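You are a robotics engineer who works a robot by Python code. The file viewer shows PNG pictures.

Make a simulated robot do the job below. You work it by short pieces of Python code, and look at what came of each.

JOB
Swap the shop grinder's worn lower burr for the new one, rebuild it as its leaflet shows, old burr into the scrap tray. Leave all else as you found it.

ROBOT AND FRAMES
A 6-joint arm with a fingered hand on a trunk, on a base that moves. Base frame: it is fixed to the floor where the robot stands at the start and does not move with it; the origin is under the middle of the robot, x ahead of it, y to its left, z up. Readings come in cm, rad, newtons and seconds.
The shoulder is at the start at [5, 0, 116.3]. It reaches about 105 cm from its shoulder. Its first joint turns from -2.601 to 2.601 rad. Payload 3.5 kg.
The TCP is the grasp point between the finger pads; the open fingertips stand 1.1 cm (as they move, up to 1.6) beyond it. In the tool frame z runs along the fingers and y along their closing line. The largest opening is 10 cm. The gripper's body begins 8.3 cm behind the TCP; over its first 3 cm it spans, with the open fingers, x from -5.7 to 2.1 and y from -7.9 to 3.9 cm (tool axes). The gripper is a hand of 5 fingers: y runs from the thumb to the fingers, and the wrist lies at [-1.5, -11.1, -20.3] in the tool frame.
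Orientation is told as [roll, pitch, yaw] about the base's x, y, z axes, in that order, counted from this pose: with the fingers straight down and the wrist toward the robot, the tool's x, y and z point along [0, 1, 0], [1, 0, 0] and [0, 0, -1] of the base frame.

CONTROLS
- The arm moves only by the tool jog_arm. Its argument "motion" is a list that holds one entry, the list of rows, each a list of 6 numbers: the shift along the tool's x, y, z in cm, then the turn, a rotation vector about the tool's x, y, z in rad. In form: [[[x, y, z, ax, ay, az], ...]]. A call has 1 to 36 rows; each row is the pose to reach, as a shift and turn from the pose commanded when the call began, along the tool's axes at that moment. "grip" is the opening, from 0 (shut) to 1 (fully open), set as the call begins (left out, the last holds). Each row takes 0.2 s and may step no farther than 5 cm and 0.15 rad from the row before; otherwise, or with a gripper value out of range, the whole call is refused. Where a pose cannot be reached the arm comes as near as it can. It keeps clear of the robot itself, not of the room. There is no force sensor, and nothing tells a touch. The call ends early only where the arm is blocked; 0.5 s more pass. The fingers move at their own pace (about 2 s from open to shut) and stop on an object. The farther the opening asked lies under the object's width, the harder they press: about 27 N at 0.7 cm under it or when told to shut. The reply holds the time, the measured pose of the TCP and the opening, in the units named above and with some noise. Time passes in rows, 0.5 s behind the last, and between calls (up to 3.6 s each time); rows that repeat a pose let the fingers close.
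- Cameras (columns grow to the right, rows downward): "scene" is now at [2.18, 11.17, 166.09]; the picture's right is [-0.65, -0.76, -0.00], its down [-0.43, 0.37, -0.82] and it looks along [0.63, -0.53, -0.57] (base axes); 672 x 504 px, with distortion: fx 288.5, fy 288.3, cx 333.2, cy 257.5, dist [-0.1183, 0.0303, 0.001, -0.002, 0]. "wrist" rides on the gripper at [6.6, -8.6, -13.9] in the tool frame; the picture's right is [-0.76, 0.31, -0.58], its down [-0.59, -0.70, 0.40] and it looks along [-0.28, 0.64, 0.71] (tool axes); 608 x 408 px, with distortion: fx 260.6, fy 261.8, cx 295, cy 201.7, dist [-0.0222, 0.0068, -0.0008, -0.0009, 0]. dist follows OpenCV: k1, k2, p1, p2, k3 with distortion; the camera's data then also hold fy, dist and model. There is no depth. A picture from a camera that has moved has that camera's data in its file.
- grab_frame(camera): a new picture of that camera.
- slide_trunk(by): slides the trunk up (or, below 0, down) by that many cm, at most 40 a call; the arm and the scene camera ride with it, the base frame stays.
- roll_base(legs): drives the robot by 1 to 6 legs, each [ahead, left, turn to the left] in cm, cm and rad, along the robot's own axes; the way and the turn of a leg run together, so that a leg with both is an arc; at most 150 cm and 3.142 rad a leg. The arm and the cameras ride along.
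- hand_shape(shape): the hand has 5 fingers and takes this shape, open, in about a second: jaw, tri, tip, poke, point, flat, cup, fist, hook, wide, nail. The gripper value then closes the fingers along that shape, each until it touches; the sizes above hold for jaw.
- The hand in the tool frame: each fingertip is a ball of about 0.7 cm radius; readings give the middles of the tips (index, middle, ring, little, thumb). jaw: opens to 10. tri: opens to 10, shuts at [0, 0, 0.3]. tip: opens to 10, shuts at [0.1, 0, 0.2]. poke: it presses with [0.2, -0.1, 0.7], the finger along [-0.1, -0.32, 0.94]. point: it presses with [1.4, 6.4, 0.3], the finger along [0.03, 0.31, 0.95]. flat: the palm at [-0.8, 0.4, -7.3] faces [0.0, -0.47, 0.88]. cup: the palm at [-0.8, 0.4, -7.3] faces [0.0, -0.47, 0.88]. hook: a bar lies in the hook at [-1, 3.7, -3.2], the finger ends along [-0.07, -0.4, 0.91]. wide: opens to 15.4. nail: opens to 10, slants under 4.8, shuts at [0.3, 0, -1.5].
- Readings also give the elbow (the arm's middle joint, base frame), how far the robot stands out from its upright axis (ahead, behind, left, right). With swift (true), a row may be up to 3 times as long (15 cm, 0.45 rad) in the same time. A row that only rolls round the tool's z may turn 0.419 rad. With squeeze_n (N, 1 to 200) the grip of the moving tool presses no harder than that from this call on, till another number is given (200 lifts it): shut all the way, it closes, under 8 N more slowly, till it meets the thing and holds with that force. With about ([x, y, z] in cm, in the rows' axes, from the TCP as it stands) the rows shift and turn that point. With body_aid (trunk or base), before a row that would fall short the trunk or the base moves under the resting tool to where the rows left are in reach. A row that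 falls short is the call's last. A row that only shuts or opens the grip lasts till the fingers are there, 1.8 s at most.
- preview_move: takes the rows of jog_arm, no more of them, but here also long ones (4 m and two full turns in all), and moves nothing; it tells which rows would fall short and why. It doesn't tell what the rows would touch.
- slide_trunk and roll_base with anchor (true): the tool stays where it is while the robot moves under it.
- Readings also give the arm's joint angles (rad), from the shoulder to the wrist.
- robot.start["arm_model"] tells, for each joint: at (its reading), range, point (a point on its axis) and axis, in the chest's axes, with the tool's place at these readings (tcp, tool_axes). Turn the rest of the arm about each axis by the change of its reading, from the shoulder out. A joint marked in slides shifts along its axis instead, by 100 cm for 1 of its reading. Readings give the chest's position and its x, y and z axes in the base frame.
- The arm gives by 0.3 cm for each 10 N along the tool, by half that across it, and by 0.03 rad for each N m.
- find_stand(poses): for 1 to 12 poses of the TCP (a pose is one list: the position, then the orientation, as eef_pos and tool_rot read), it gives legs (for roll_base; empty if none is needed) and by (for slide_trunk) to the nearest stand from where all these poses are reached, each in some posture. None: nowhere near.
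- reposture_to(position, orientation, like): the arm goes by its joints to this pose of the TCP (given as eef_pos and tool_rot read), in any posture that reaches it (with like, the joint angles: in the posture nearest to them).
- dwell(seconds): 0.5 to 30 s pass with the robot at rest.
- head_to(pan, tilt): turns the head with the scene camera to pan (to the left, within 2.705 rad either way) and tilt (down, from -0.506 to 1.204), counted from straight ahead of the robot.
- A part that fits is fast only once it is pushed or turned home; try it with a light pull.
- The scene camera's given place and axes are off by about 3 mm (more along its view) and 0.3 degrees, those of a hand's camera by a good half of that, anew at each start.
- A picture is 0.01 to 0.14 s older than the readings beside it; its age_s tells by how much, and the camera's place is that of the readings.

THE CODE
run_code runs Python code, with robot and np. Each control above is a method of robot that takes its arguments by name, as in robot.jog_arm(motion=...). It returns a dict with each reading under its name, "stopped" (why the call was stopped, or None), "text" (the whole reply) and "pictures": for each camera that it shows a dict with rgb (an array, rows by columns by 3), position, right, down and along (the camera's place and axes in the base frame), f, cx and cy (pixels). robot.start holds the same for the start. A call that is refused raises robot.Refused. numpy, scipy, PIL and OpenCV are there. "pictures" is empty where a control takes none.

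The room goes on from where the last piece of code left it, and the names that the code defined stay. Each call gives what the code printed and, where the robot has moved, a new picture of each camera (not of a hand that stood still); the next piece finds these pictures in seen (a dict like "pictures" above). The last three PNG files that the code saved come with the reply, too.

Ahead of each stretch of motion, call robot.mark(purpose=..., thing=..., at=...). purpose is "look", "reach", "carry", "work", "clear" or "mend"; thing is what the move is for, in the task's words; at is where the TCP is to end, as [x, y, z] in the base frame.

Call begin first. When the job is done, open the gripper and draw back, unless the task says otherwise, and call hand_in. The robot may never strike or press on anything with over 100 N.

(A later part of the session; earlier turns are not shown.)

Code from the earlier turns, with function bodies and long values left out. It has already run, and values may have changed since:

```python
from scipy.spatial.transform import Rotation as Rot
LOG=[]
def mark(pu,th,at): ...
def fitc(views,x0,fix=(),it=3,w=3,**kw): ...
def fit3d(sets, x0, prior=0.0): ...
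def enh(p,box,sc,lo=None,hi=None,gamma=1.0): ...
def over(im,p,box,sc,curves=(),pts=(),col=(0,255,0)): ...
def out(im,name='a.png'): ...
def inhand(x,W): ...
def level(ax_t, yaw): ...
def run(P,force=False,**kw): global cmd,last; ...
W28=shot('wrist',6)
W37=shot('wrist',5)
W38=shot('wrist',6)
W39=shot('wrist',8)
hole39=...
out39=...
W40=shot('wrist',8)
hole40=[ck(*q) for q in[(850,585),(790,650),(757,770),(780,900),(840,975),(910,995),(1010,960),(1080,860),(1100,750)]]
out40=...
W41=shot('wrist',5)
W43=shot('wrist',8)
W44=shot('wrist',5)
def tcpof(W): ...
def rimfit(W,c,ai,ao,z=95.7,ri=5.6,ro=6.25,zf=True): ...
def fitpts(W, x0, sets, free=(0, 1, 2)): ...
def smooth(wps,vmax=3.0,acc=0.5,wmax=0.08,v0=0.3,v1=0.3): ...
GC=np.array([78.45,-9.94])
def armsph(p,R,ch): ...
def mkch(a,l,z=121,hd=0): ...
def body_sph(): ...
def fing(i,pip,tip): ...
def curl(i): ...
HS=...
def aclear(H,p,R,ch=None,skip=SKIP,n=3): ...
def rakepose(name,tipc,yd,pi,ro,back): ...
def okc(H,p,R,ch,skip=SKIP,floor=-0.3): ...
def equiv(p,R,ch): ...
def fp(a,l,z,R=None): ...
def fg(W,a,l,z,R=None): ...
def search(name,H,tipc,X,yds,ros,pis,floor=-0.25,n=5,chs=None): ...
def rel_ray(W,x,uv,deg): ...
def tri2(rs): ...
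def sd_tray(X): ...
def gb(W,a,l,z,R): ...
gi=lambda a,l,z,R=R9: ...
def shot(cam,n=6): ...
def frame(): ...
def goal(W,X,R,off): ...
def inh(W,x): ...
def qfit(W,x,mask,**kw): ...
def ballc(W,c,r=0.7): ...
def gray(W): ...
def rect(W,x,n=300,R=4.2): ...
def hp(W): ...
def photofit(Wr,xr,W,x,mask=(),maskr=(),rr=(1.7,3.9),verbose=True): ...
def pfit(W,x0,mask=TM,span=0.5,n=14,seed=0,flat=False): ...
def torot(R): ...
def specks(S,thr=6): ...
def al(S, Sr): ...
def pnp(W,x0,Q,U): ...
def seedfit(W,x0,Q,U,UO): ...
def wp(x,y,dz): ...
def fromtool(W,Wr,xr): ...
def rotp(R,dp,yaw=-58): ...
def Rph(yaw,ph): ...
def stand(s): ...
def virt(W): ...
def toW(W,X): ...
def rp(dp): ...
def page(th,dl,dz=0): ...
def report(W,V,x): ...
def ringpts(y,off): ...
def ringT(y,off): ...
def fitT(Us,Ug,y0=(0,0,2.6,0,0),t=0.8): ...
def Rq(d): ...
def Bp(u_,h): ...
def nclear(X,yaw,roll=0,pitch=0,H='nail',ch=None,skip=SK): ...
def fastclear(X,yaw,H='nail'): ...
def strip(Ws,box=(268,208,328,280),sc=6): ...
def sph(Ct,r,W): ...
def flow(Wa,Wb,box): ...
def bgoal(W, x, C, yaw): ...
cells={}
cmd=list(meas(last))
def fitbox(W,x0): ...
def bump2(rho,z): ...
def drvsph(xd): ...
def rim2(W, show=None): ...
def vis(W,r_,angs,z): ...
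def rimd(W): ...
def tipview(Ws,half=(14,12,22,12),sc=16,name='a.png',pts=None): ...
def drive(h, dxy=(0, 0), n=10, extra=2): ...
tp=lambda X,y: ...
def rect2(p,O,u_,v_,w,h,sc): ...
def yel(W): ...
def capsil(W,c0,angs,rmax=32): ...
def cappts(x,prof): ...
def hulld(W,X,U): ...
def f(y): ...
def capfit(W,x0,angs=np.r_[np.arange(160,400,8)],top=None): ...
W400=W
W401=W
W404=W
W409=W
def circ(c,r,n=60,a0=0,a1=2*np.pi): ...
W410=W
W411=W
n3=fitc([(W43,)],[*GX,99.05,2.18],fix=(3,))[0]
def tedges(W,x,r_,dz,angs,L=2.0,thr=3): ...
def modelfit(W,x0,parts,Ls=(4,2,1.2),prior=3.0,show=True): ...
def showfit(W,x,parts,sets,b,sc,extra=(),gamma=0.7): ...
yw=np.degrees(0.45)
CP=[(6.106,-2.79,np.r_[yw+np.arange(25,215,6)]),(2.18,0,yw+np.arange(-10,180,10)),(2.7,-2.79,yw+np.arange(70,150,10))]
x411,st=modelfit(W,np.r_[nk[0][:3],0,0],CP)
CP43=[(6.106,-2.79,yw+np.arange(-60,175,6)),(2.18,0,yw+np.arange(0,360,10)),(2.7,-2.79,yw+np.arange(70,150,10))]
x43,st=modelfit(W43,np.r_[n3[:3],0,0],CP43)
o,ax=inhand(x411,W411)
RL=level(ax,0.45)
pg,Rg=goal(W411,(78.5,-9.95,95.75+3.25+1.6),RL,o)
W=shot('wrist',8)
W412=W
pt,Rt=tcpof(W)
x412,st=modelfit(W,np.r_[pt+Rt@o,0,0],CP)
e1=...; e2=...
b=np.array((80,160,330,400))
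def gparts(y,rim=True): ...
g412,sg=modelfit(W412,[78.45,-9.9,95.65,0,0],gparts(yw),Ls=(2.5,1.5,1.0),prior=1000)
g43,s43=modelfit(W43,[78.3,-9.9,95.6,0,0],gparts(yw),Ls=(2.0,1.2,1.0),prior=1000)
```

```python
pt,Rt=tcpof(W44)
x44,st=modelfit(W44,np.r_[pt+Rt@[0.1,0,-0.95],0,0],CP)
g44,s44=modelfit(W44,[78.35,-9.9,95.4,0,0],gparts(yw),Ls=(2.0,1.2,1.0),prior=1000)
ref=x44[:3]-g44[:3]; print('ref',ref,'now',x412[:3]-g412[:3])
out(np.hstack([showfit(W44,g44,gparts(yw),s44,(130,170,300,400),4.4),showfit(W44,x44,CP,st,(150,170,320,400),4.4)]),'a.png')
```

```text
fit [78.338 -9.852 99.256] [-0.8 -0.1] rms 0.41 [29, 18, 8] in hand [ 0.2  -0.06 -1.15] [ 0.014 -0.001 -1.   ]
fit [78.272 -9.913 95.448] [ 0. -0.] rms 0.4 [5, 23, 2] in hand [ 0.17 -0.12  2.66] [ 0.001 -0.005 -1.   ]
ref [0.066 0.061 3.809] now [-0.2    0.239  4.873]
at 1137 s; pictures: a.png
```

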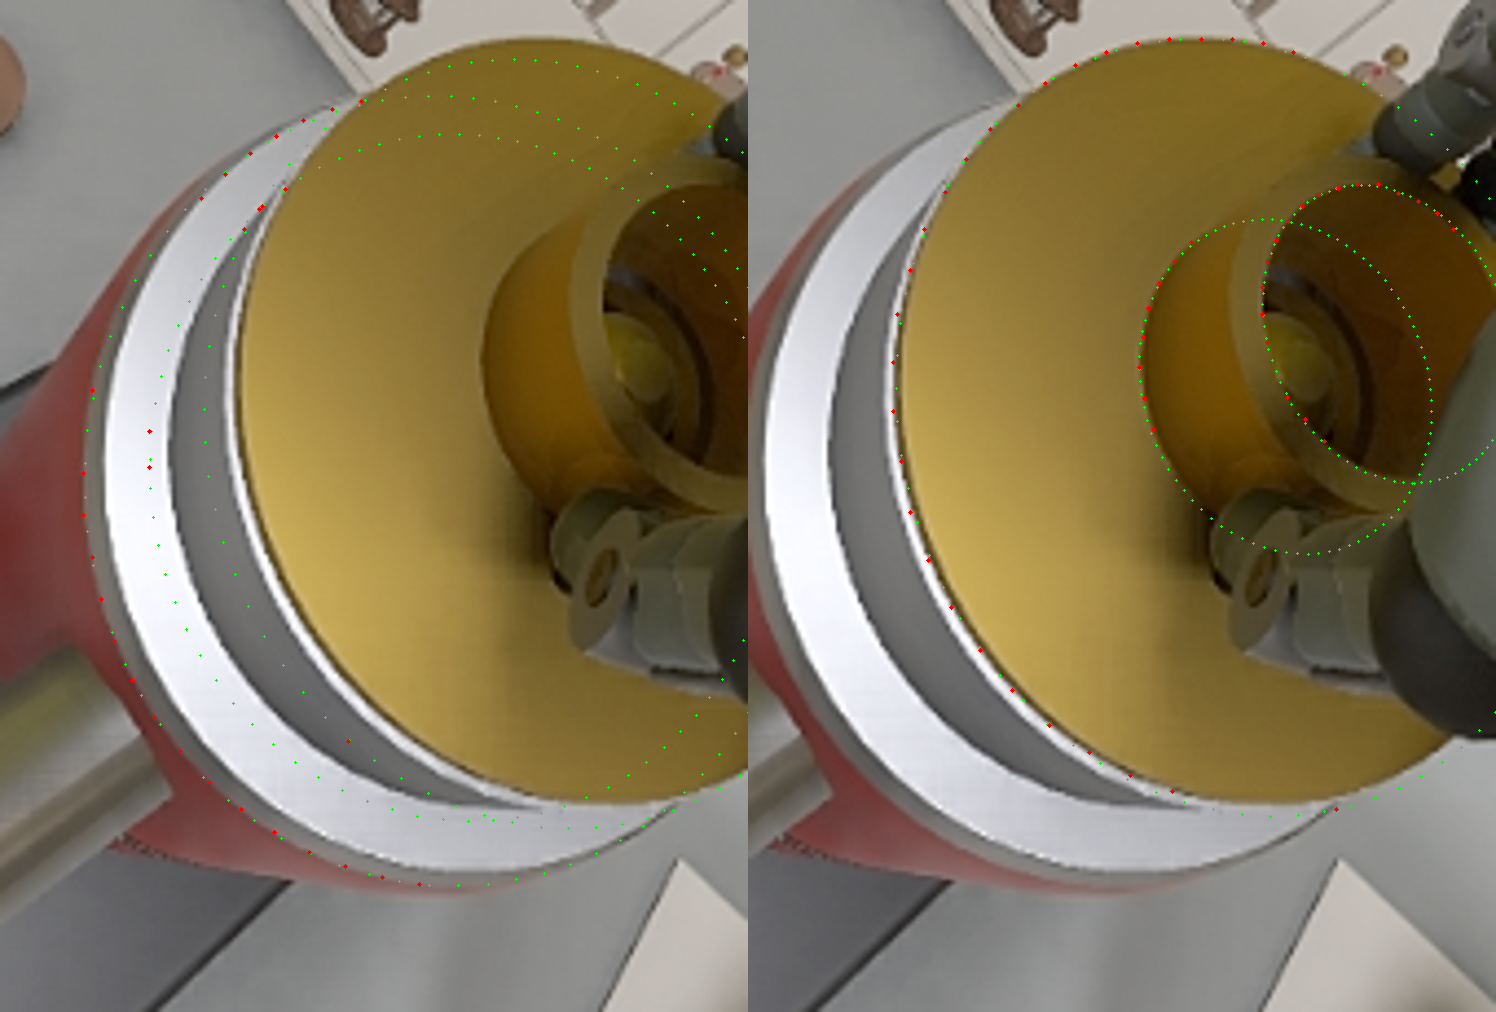

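```python
g44,s44=modelfit(W44,[78.5,-10.1,95.6,0,0],gparts(yw),Ls=(2.5,1.2,1.0),prior=1000)
CP2=[(6.106,-2.79,yw+np.arange(15,75,5)),(2.18,0,yw+np.arange(-10,180,10)),(2.7,-2.79,yw+np.arange(70,150,10)),(6.106,-2.79,yw+np.arange(195,215,5))]
x44,st=modelfit(W44,x44,CP); x44b,_=modelfit(W44,x44,CP2,Ls=(1.2,1.0),prior=30); x412b,_=modelfit(W412,x412,CP2,Ls=(1.2,1.0),prior=30)
print('ref',x44[:3]-g44[:3],x44b[:3]-g44[:3],'now',x412[:3]-g412[:3],x412b[:3]-g412[:3])
out(np.hstack([showfit(W44,g44,gparts(yw),s44,(130,170,300,400),4.4),showfit(W44,x44,CP,st,(150,170,320,400),4.4)]),'a.png')
```

```text
fit [78.557 -9.898 95.584] [0. 0.] rms 0.28 [19, 28, 12] in hand [0.06 0.14 2.52] [ 0.    -0.005 -1.   ]
fit [78.343 -9.852 99.246] [-0.7 -0.1] rms 0.41 [28, 18, 8] in hand [ 0.19 -0.05 -1.14] [ 0.013 -0.001 -1.   ]
fit [78.457 -9.853 99.097] [-0.3 -0.2] rms 0.21 [12, 18, 8, 2] in hand [ 0.14  0.05 -0.99] [ 0.007 -0.006 -1.   ]
fit [ 78.398  -9.766 100.369] [-0.1 -0.4] rms 0.25 [11, 17, 8, 4] in hand [-0.15 -0.27 -0.9 ] [-0.043 -0.018 -0.999]
ref [-0.214  0.047  3.662] [-0.1    0.045  3.513] now [-0.2    0.239  4.873] [-0.182  0.238  4.859]
at 1137 s; pictures: a.png
```

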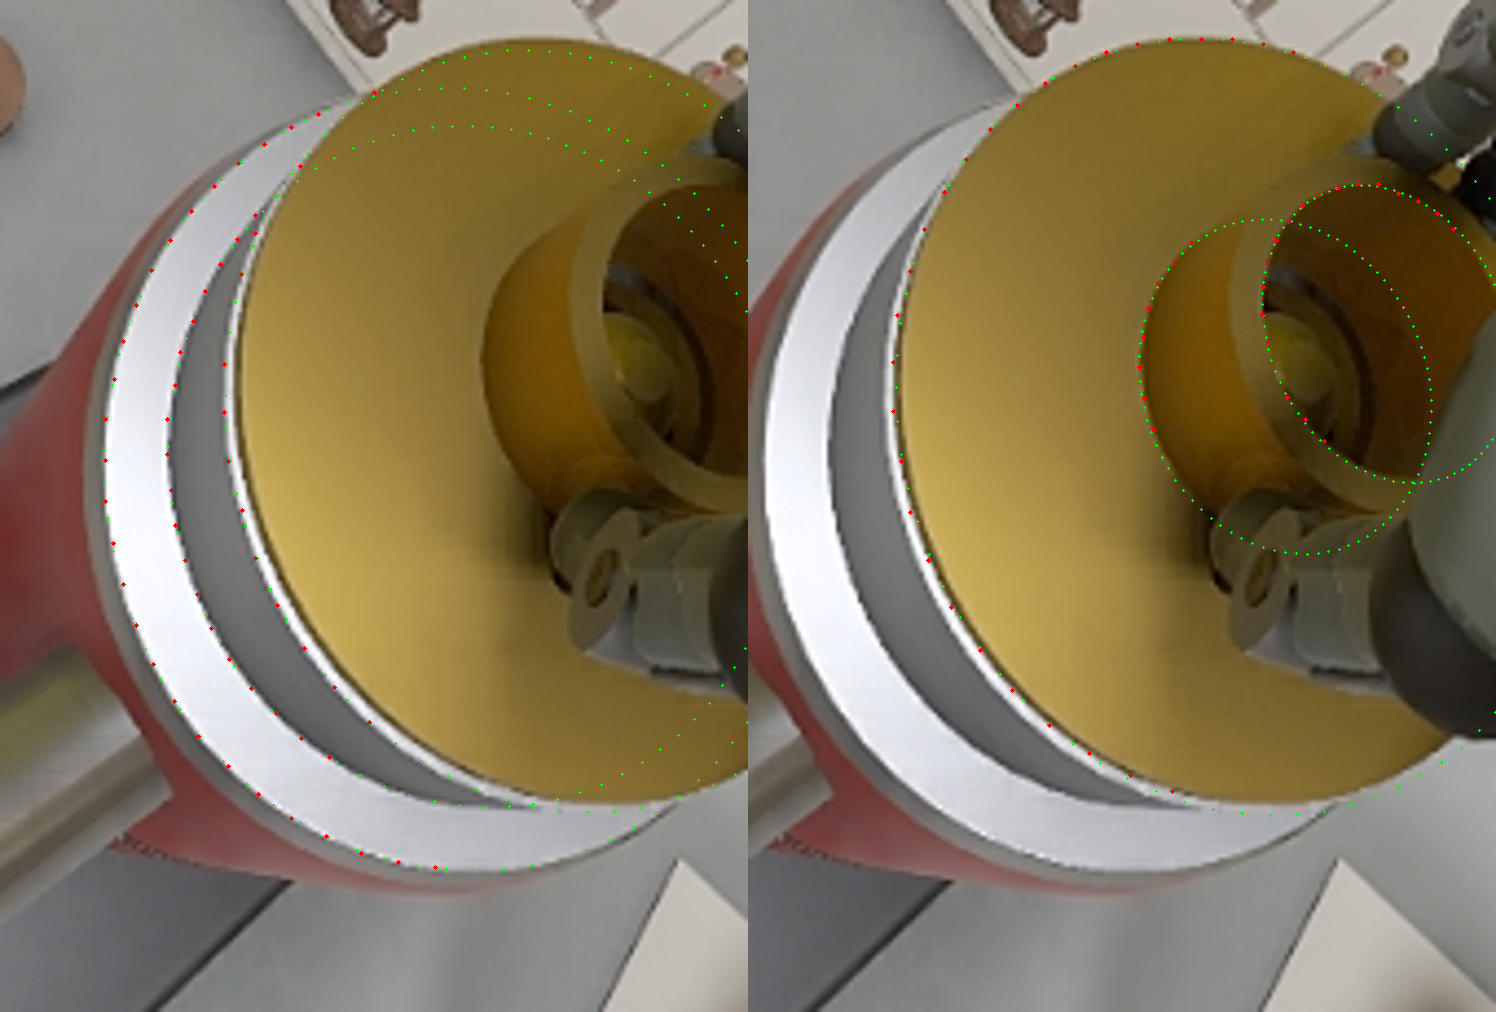

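```python
pp=cmd[0]+[0.08,-0.2,0]; RR=cmd[1].copy()
r=run([(pp-[0,0,z],RR) for z in (0.08,0.2,0.4,0.65,0.9,1.1,1.25,1.4)]); print(r['fingertips'])
W=shot('wrist',8); W413=W; pt,Rt=tcpof(W)
x413,st=modelfit(W,np.r_[pt+Rt@o,0,0],CP2,Ls=(3,1.5,1.0),prior=10)
g413,sg=modelfit(W,[*(x413[:3]-[-0.1,0.05,3.5]),0,0],gparts(yw),Ls=(2.0,1.2,1.0),prior=1000)
print(x413[:3]-g413[:3])
out(np.hstack([showfit(W,g413,gparts(yw),sg,(130,170,330,400),4),enh(W44,(130,170,330,400),4,gamma=0.7)]),'a.png')
```

```text
t 1138.7 pos [78.579 -9.763 98.02 ] err [-0.065  0.086  0.049] rerr [ 0. -2.  4.] gap 4.03 q [-0.405, 1.538, 0.0, 0.072, -0.026, -0.897, -0.033]
[[0.91, 2.73, 0.41], [-0.88, 2.94, 0.42], [-2.32, -1.99, -5.48], [-3.19, -1.72, -6.25], [-0.1, -3.31, 0.35]]
fit [ 78.388 -10.101  98.965] [-0.2 -0.1] rms 0.31 [12, 14, 8, 4] in hand [-0.21 -0.25 -0.91] [-0.045 -0.012 -0.999]
fit [ 78.472 -10.045  95.466] [0. 0.] rms 0.26 [22, 30, 14] in hand [-0.03 -0.11  2.58] [-0.049 -0.012 -0.999]
[-0.084 -0.057  3.499]
at 1139 s; pictures: scene, wrist, a.png
```

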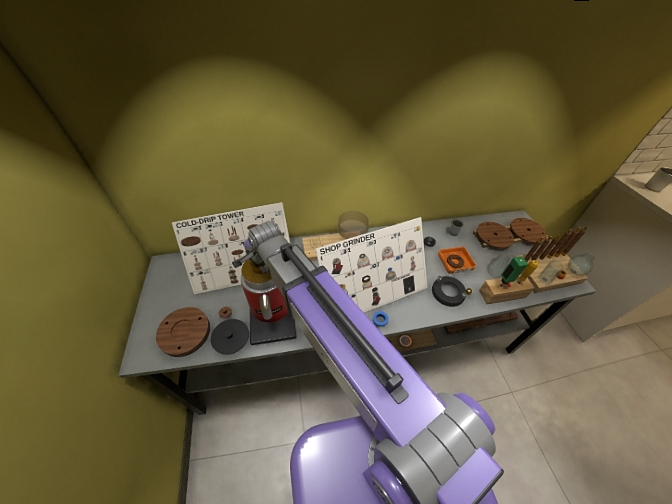

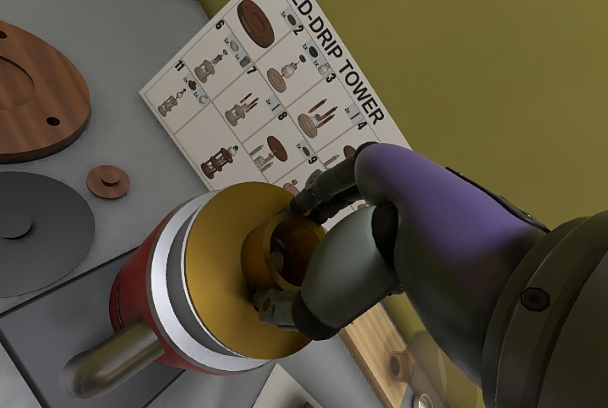

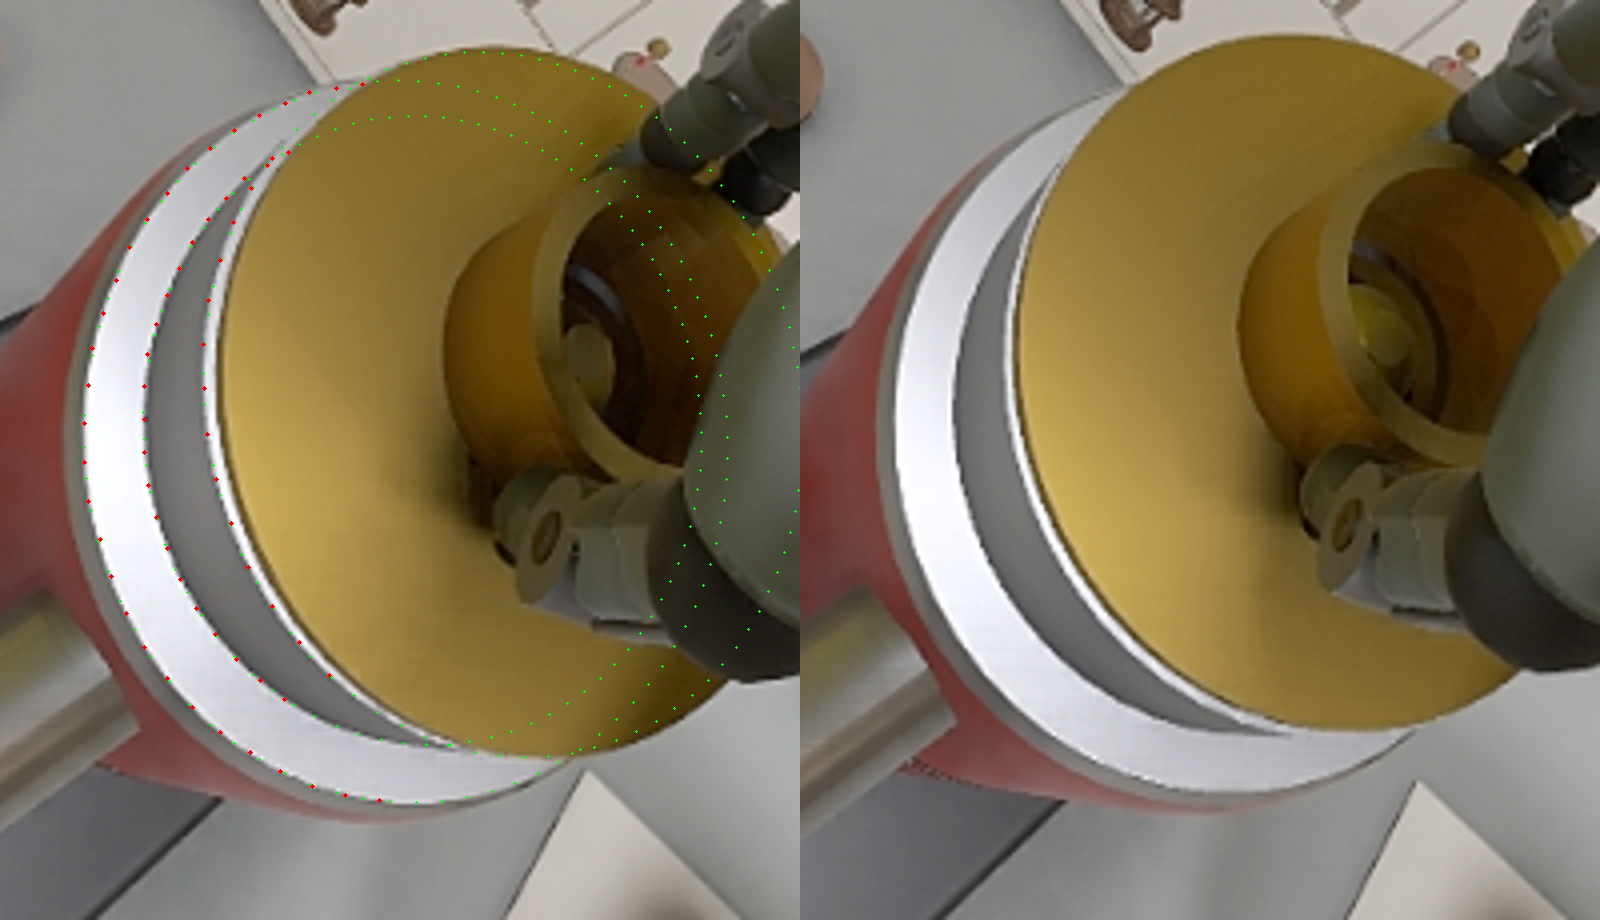

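```python
pp=cmd[0]+[0,0.07,0]
mark('work','upper burr carrier',pp-[0,0,0.6])
r=run([(pp-[0,0,z],RR) for z in (0.1,0.3,0.5,0.65)]); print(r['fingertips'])
W=shot('wrist',8); W414=W; pt,Rt=tcpof(W)
x414,st=modelfit(W,np.r_[pt+Rt@o,0,0],CP2,Ls=(3,1.5,1.0),prior=10)
g414,sg=modelfit(W,[*(x414[:3]-[-0.1,0.05,3.5]),0,0],gparts(yw),Ls=(2.0,1.2,1.0),prior=1000)
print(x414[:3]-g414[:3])
out(np.hstack([enh(W,(130,170,330,400),4,gamma=0.7),enh(W44,(130,170,330,400),4,gamma=0.7)]),'a.png')
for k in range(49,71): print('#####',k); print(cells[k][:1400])
```

```text
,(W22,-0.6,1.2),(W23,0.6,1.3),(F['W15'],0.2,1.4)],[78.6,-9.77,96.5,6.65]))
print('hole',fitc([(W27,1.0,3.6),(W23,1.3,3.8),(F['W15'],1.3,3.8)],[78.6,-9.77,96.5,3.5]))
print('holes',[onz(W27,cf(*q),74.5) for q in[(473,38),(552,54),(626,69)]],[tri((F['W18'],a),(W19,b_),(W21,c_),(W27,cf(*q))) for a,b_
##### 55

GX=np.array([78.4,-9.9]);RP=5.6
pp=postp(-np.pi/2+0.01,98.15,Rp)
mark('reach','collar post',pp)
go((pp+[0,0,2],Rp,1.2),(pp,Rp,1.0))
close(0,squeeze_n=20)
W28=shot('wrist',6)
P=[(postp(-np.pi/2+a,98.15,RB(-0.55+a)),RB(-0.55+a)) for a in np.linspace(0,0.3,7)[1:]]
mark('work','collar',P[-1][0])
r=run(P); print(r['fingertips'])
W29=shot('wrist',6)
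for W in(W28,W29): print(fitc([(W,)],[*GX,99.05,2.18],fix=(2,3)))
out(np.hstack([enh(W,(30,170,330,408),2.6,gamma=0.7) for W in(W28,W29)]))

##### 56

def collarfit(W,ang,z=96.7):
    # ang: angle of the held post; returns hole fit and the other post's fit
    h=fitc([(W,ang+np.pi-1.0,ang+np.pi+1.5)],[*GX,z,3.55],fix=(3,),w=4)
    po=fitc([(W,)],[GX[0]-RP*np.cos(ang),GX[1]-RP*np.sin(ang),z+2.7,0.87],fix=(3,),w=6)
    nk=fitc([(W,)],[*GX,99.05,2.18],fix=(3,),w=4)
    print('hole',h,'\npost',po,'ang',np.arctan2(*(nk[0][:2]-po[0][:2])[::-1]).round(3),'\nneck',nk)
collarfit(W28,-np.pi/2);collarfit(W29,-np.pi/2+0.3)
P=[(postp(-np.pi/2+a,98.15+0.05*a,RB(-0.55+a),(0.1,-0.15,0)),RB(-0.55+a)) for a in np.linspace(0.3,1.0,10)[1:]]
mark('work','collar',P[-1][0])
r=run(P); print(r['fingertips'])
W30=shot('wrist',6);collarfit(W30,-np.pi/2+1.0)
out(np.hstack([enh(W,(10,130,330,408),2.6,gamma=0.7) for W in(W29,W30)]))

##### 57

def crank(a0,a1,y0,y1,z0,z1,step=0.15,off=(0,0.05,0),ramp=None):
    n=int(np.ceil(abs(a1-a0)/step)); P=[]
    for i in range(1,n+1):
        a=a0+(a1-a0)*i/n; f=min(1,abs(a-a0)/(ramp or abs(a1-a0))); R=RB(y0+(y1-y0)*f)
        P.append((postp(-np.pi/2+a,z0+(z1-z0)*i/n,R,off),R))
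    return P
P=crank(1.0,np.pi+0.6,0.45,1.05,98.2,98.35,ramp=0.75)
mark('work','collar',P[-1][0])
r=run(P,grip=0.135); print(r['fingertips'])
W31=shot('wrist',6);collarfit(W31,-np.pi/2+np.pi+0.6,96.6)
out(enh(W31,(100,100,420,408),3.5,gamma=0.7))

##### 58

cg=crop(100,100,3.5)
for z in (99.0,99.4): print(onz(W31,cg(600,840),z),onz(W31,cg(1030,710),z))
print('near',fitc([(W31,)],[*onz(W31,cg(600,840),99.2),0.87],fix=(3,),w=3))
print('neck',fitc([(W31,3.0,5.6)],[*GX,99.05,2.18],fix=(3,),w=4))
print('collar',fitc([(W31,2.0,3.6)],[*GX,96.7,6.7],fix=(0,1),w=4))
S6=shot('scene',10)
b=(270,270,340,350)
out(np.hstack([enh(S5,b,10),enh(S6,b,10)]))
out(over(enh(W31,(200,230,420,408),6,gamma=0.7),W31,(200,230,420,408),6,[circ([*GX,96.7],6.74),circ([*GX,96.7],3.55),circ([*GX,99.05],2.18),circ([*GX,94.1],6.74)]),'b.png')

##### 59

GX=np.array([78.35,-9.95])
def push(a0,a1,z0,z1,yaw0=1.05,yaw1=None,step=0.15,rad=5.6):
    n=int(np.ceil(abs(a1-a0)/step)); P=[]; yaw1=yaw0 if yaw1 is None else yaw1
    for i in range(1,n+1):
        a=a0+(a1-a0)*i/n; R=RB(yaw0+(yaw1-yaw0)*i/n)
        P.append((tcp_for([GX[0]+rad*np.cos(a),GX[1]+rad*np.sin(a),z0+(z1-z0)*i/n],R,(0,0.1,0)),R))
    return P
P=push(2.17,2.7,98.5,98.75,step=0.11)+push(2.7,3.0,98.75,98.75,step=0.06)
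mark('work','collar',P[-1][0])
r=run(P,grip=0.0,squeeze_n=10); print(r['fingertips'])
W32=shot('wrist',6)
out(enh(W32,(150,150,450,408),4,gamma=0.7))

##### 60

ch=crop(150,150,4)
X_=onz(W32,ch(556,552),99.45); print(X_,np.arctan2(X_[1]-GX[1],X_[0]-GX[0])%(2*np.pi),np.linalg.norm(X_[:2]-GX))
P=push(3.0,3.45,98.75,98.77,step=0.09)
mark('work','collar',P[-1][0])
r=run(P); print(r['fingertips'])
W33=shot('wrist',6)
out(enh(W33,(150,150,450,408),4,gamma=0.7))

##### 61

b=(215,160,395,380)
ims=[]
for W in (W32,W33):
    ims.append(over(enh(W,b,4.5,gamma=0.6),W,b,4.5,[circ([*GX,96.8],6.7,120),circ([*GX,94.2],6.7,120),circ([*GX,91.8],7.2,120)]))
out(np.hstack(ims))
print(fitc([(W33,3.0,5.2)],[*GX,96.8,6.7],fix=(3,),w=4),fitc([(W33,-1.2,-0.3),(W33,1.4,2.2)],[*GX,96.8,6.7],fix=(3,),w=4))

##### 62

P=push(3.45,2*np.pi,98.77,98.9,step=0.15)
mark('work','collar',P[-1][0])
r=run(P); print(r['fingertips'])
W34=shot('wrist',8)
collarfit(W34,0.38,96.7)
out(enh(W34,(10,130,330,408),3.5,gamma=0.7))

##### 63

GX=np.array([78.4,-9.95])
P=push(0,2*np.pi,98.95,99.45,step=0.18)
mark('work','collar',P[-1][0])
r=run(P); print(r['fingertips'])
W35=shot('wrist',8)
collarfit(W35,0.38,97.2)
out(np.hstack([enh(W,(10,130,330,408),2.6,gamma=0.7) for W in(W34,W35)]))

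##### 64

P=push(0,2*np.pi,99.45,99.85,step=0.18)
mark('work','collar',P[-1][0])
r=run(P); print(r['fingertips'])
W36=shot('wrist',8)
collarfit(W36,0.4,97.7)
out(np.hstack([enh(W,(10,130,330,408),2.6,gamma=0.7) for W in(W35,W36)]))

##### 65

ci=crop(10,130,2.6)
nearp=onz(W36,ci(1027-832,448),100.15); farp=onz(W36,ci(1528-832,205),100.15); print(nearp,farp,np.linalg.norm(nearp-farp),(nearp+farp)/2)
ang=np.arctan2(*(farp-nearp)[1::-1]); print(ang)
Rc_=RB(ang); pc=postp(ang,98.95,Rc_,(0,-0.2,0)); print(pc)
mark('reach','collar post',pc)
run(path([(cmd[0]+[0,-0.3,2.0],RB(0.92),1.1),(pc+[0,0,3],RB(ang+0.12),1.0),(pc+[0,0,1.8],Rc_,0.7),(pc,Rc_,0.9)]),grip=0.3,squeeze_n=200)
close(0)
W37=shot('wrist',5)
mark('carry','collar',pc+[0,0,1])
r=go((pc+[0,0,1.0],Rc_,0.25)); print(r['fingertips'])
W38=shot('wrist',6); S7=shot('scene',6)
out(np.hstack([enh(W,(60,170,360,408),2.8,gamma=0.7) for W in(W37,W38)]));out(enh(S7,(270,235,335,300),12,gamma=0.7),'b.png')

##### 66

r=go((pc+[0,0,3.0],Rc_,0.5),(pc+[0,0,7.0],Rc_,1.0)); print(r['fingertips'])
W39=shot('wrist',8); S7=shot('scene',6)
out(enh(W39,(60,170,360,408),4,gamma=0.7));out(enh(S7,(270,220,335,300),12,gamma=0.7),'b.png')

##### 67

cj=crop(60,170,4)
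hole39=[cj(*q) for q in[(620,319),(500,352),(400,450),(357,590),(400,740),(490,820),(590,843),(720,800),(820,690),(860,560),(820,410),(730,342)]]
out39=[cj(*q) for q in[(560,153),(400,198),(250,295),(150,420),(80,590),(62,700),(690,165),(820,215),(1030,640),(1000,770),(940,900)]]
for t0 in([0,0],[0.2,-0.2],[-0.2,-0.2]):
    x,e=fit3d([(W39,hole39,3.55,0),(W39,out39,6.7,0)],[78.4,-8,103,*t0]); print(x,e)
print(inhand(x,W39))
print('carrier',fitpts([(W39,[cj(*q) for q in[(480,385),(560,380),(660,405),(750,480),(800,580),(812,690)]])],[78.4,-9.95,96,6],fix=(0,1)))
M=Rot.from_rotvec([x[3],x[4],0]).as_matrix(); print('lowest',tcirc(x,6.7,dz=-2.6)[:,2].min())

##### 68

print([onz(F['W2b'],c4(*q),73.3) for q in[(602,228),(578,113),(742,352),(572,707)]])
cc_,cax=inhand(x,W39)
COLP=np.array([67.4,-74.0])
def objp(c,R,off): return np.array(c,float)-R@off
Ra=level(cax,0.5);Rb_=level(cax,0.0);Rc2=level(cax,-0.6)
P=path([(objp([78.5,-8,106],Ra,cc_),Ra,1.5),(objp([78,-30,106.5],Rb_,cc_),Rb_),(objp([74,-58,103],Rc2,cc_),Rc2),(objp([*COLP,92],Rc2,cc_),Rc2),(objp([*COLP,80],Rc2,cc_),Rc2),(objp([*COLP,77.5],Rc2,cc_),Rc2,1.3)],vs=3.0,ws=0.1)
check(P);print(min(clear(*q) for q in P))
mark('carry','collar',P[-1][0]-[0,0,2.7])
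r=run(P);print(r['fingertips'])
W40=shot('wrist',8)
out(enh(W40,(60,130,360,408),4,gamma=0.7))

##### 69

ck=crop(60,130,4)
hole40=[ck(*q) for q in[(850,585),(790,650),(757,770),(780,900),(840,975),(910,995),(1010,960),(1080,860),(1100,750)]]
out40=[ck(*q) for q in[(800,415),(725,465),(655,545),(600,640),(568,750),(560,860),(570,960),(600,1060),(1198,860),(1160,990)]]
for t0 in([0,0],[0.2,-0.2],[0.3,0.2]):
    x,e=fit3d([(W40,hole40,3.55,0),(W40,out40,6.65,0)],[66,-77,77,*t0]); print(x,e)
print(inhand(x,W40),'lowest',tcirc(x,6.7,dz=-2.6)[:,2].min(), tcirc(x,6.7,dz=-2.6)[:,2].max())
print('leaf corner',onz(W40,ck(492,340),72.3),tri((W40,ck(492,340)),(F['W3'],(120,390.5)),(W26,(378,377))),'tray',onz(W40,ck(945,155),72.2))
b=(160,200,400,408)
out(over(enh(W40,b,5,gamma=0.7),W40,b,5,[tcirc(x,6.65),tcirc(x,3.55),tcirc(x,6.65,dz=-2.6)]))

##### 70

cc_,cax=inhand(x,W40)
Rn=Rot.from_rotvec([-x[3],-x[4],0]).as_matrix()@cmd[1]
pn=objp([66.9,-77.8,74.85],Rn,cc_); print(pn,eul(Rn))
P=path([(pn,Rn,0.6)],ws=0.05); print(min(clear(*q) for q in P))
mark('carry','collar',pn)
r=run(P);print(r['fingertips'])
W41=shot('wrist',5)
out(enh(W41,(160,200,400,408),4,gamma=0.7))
at 1140 s; pictures: scene, wrist, a.png
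```

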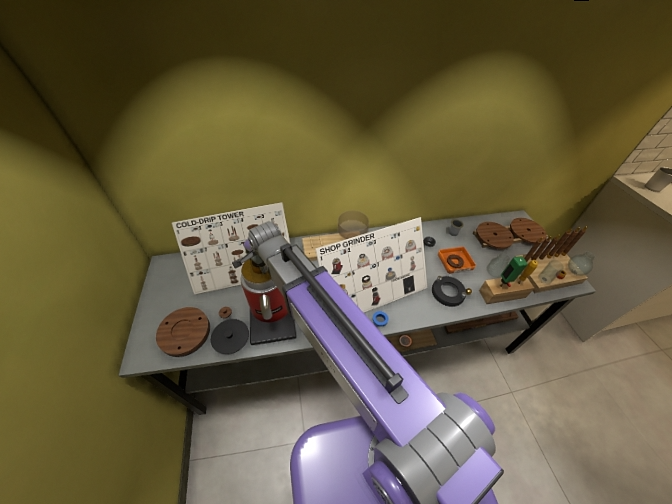

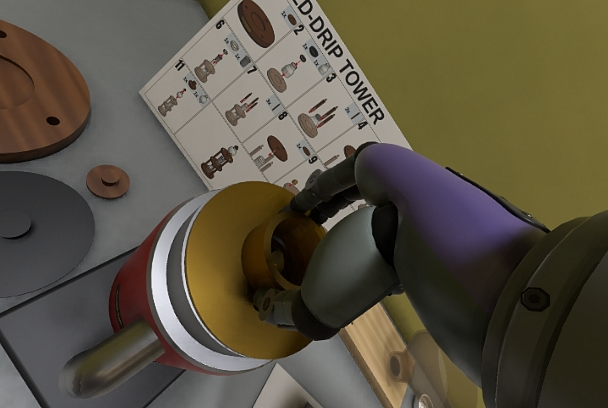

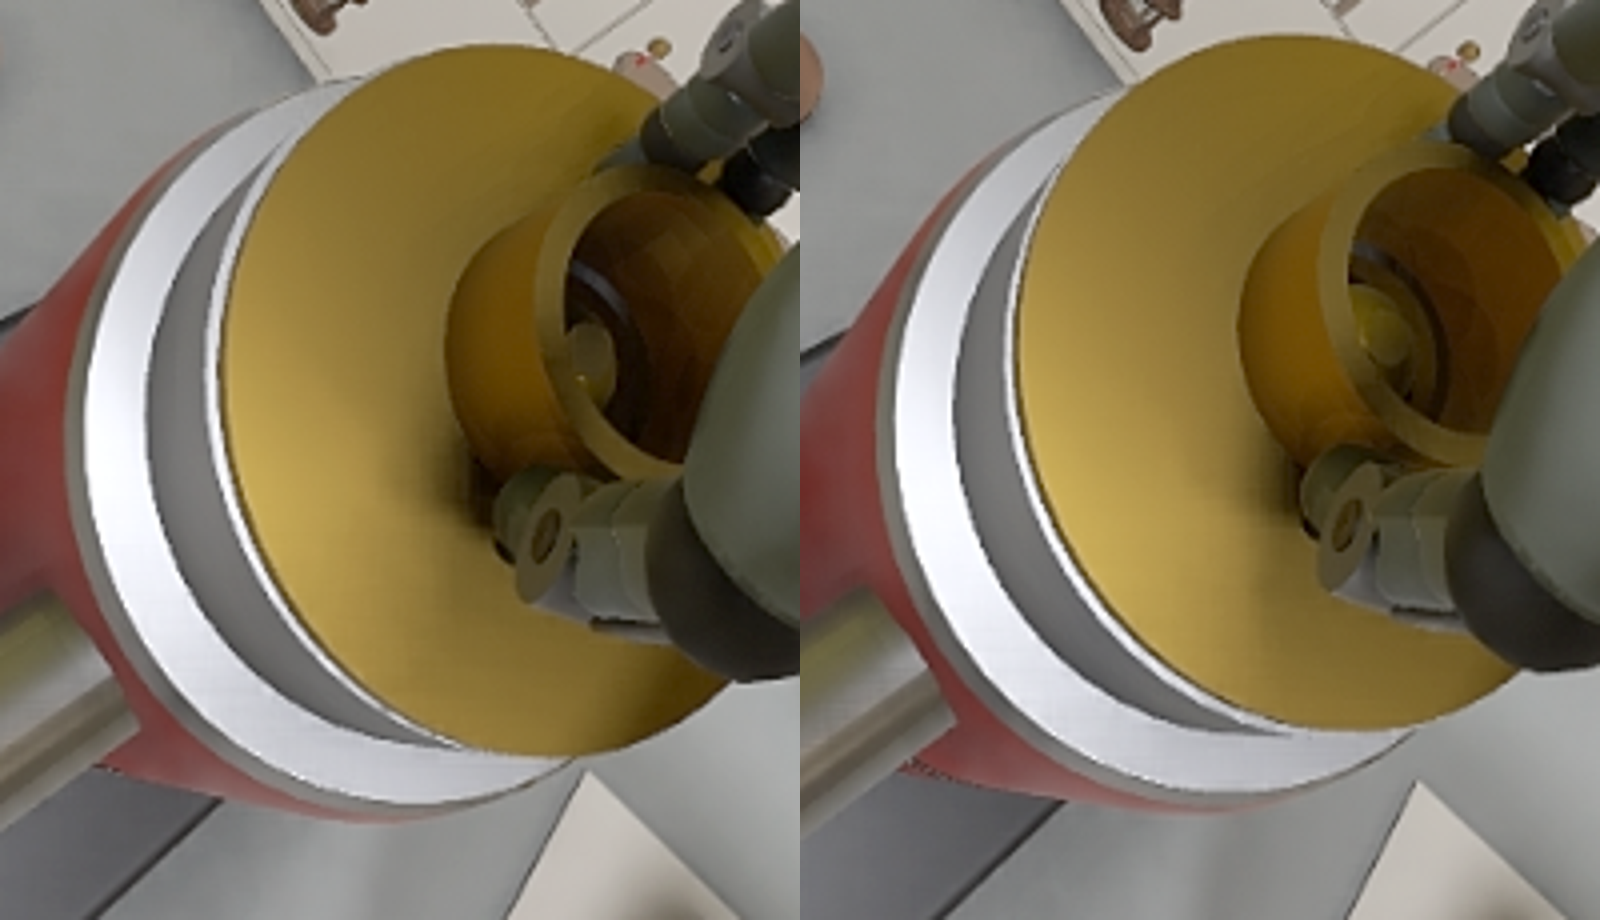

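```python
print(LOG[-1][0],LOG[-1][2],r['fingertips']); print(x414,g414,x414[:3]-g414[:3])
b=(130,150,400,408)
out(np.hstack([enh(Wx,b,2.6,gamma=0.6) for Wx in (W28,W38)]),'a.png')
out(enh(W409,(280,270,440,408),7,gamma=0.5),'b.png')
out(enh(W410,(320,270,500,408),6,gamma=0.5),'c.png')
```

```text
[78.644 -9.778 97.321] [78.527 -9.726 97.89 ] [[0.91, 2.73, 0.41], [-0.88, 2.94, 0.42], [-2.32, -1.99, -5.48], [-3.19, -1.72, -6.25], [-0.1, -3.31, 0.35]]
[78.408 -9.921 98.943 -0.004 -0.004] [78.486 -9.853 95.537  0.     0.   ] [-0.078 -0.069  3.405]
at 1140 s; pictures: a.png, b.png, c.png
```

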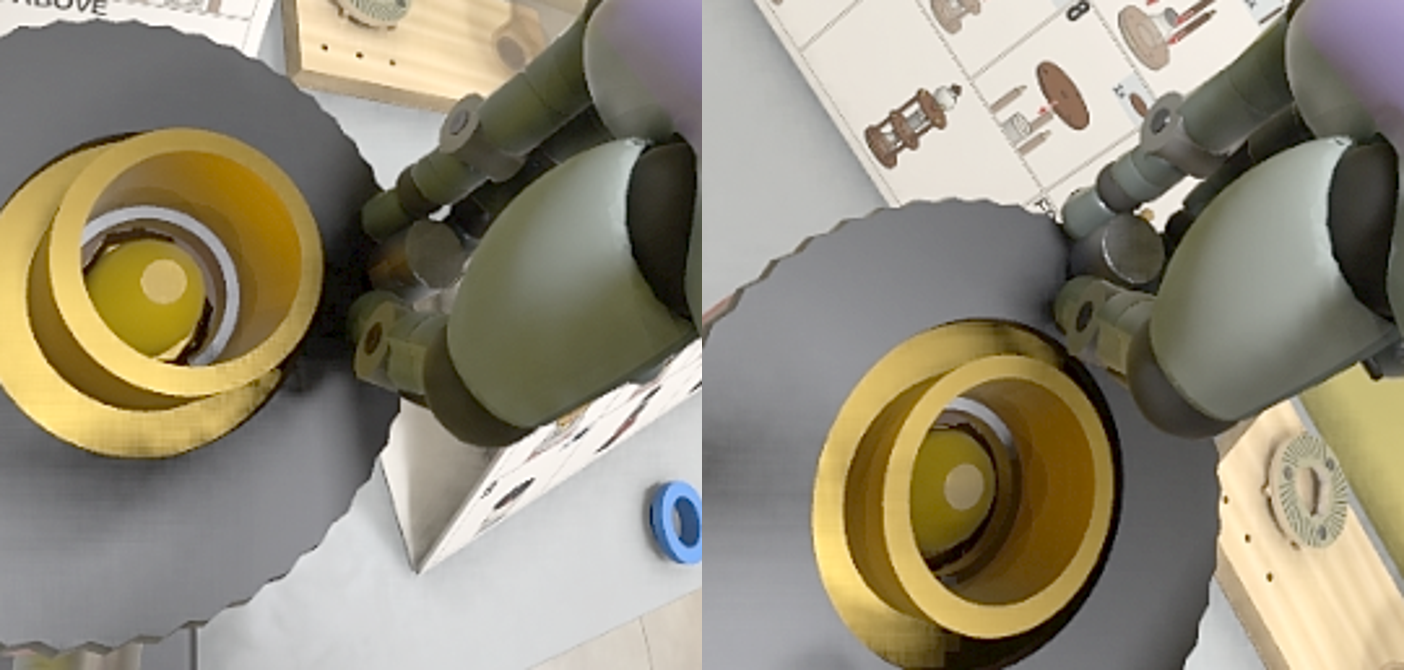

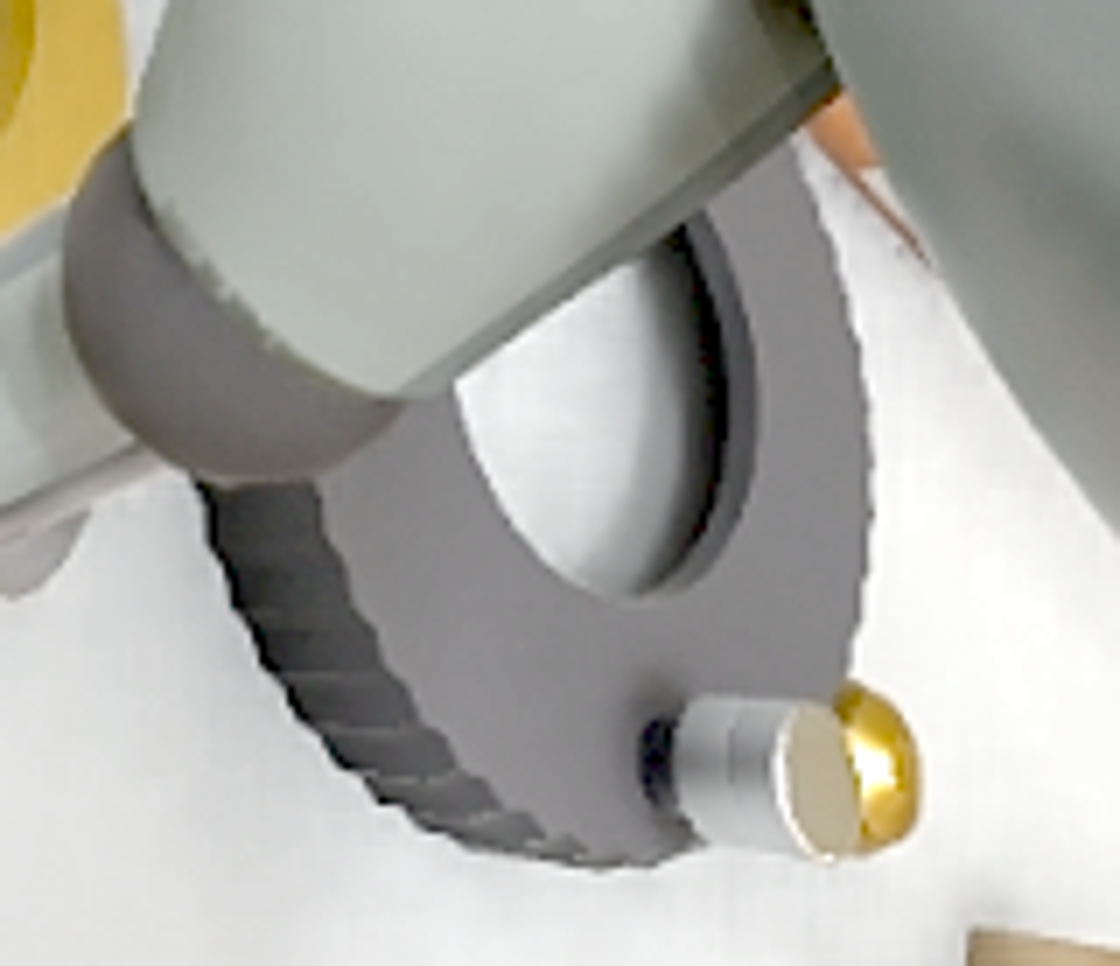

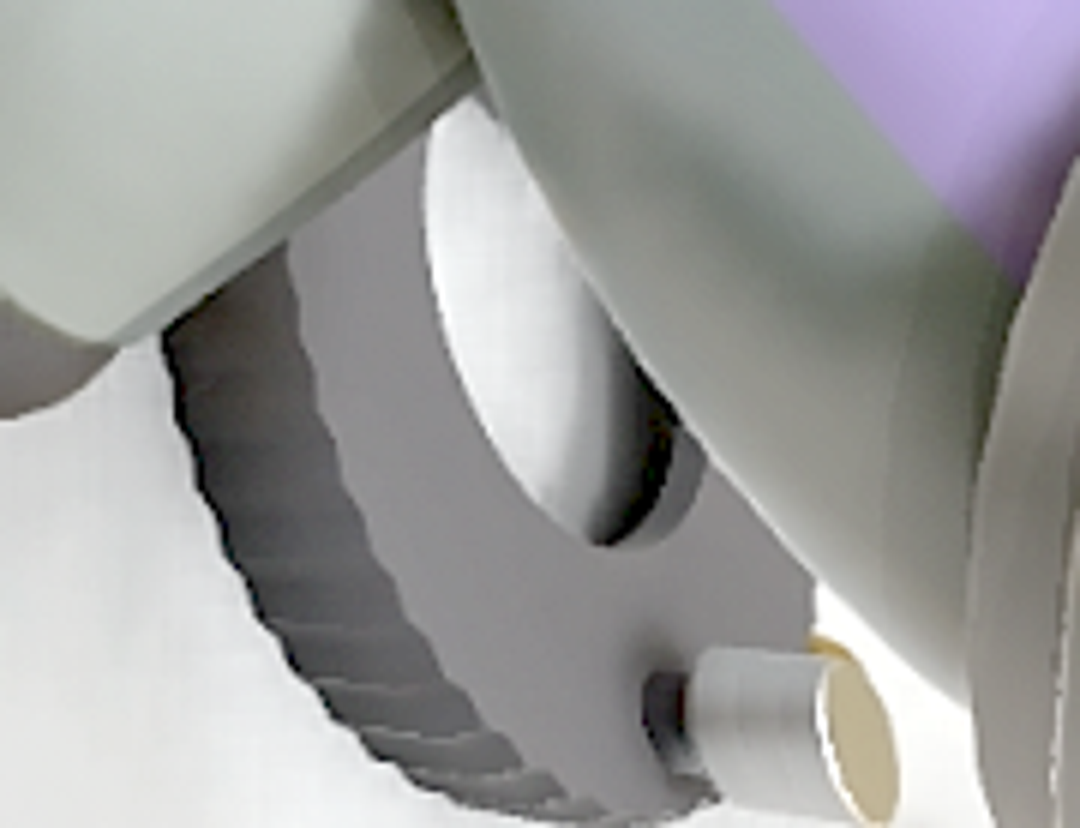

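```python
x39,e=fit3d([(W39,hole39,3.55,0),(W39,out39,6.7,0)],[78.4,-8,103,0.2,-0.2]); print(x39,e,inhand(x39,W39))
x40,e=fit3d([(W40,hole40,3.55,0),(W40,out40,6.65,0)],[66,-77,77,0.2,-0.2]); print(x40,e,inhand(x40,W40))
b=(190,170,400,408)
out(np.hstack([enh(Wx,b,3.4,gamma=0.55) for Wx in (W37,W39)]),'a.png')
out(np.hstack([enh(Wx,b,3.4,gamma=0.55) for Wx in (W40,W41)]),'b.png')
print(HS['tri'].round(1).tolist()[:70])
for i,l in enumerate(LOG):
    if i<110 and abs(l[0][0]-83.5)<1.5 and 98<l[0][2]<107: print(i,l[0],(l[2]-l[0]).round(2),(Rot.from_matrix(l[3]@l[1].T).as_rotvec()*1000).round())
```

```text
[ 78.484  -7.704 103.678  -0.163  -0.166] 0.92 (array([ 1.897, -4.692,  2.436]), array([ 0.221, -0.064, -0.973]))
[ 65.811 -79.575  76.235   0.16   -0.249] 0.68 (array([-3.704, -2.849,  2.519]), array([-0.057, -0.179, -0.982]))
[[-4.2, 2.5, -9.0, 1.7], [-4.2, -1.0, -10.0, 1.7], [-4.2, -5.0, -11.5, 1.7], [-4.2, -6.3, -11.3, 1.7], [-4.2, 2.3, -11.3, 1.7], [-1.7, 2.5, -9.0, 1.7], [-1.7, -1.0, -10.0, 1.7], [-1.7, -5.0, -11.5, 1.7], [-1.7, -6.3, -11.3, 1.7], [-1.7, 2.3, -11.3, 1.7], [0.8, 2.5, -9.0, 1.7], [0.8, -1.0, -10.0, 1.7], [0.8, -5.0, -11.5, 1.7], [0.8, -6.3, -11.3, 1.7], [0.8, 2.3, -11.3, 1.7], [-1.5, -5.0, -13.0, 4.3], [-1.5, -7.0, -15.4, 4.3], [-1.5, -9.1, -17.9, 4.3], [-1.5, -11.1, -20.3, 4.3], [-1.5, -11.1, -20.3, 5.2], [6.6, -8.6, -13.9, 1.5], [5.1, -8.4, -14.3, 1.5], [3.5, -8.2, -14.6, 1.5], [2.0, -8.0, -15.0, 1.5], [6.9, -9.2, -14.6, 2.2], [0.0, -5.8, 0.3, 0.8], [0.0, -5.8, -0.8, 0.8], [0.0, -5.8, -2.0, 0.8], [0.0, -5.6, -2.5, 1.2], [0.1, -5.3, -3.5, 1.2], [0.1, -4.9, -4.5, 1.2], [0.2, -4.6, -5.5, 1.2], [0.2, -4.6, -5.5, 2.0], [0.2, -4.2, -6.8, 2.0], [0.2, -3.9, -8.2, 2.0], [0.2, -3.5, -9.5, 2.0], [1.0, 3.3, -8.5, 1.0], [0.9, 4.4, -6.4, 1.0], [0.8, 5.4, -4.4,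 1.0], [0.8, 5.4, -4.4, 0.8], [0.7, 5.5, -2.9, 0.8], [0.7, 5.5, -1.5, 0.8], [0.6, 5.6, 0.0, 0.8], [-1.0, 3.3, -8.6, 1.0], [-1.0, 4.4, -6.4, 1.0], [-1.0, 5.5, -4.2, 1.0], [-1.0, 5.5, -4.2, 0.8], [-1.1, 5.6, -2.7, 0.8], [-1.1, 5.6, -1.1, 0.8], [-1.1, 5.7, 0.4, 0.8], [-2.4, -1.7, -4.0, 0.8], [-2.5, -0.1, -4.1, 0.8], [-2.6, 1.4, -4.1, 0.8], [-2.8, 3.0, -4.2, 0.8], [-2.8, 3.0, -4.2, 1.0], [-2.8, 3.0, -5.7, 1.0], [-2.8, 3.1, -7.3, 1.0], [-2.9, 3.1, -8.8, 1.0], [-3.3, -1.6, -4.9, 0.8], [-3.7, -0.3, -5.0, 0.8], [-4.0, 1.1, -5.0, 0.8], [-4.4, 2.4, -5.1, 0.8], [-4.4, 2.4, -5.1, 1.0], [-4.5, 2.5, -6.5, 1.0], [-4.5, 2.7, -7.9, 1.0], [-4.6, 2.8, -9.3, 1.0]]
43 [ 83.291 -12.95   98.2  ] [-0.08 -0.06 -0.08] [ 1.  4. -4.]
47 [ 83.9   -10.037  98.9  ] [ 0.14 -0.2   0.15] [-1.  3. -0.]
48 [ 83.95  -10.037  99.45 ] [ 0.05 -0.1   0.12] [-1.  3. -0.]
49 [ 83.95  -10.037  99.85 ] [-0.03  0.09 -0.16] [ 0.  2. -0.]
50 [83.407 -7.022 98.95 ] [-0.07  0.07  0.18] [-2. -5. -1.]
51 [83.407 -7.022 98.95 ] [-0.1  -0.14  0.01] [-2. -5. -1.]
52 [83.407 -7.022 99.95 ] [-0.16 -0.17 -0.22] [-2. -2. -2.]
53 [ 83.407  -7.022 105.95 ] [ 0.03 -0.01  0.14] [-2.  1. -2.]
at 1140 s; pictures: a.png, b.png
```

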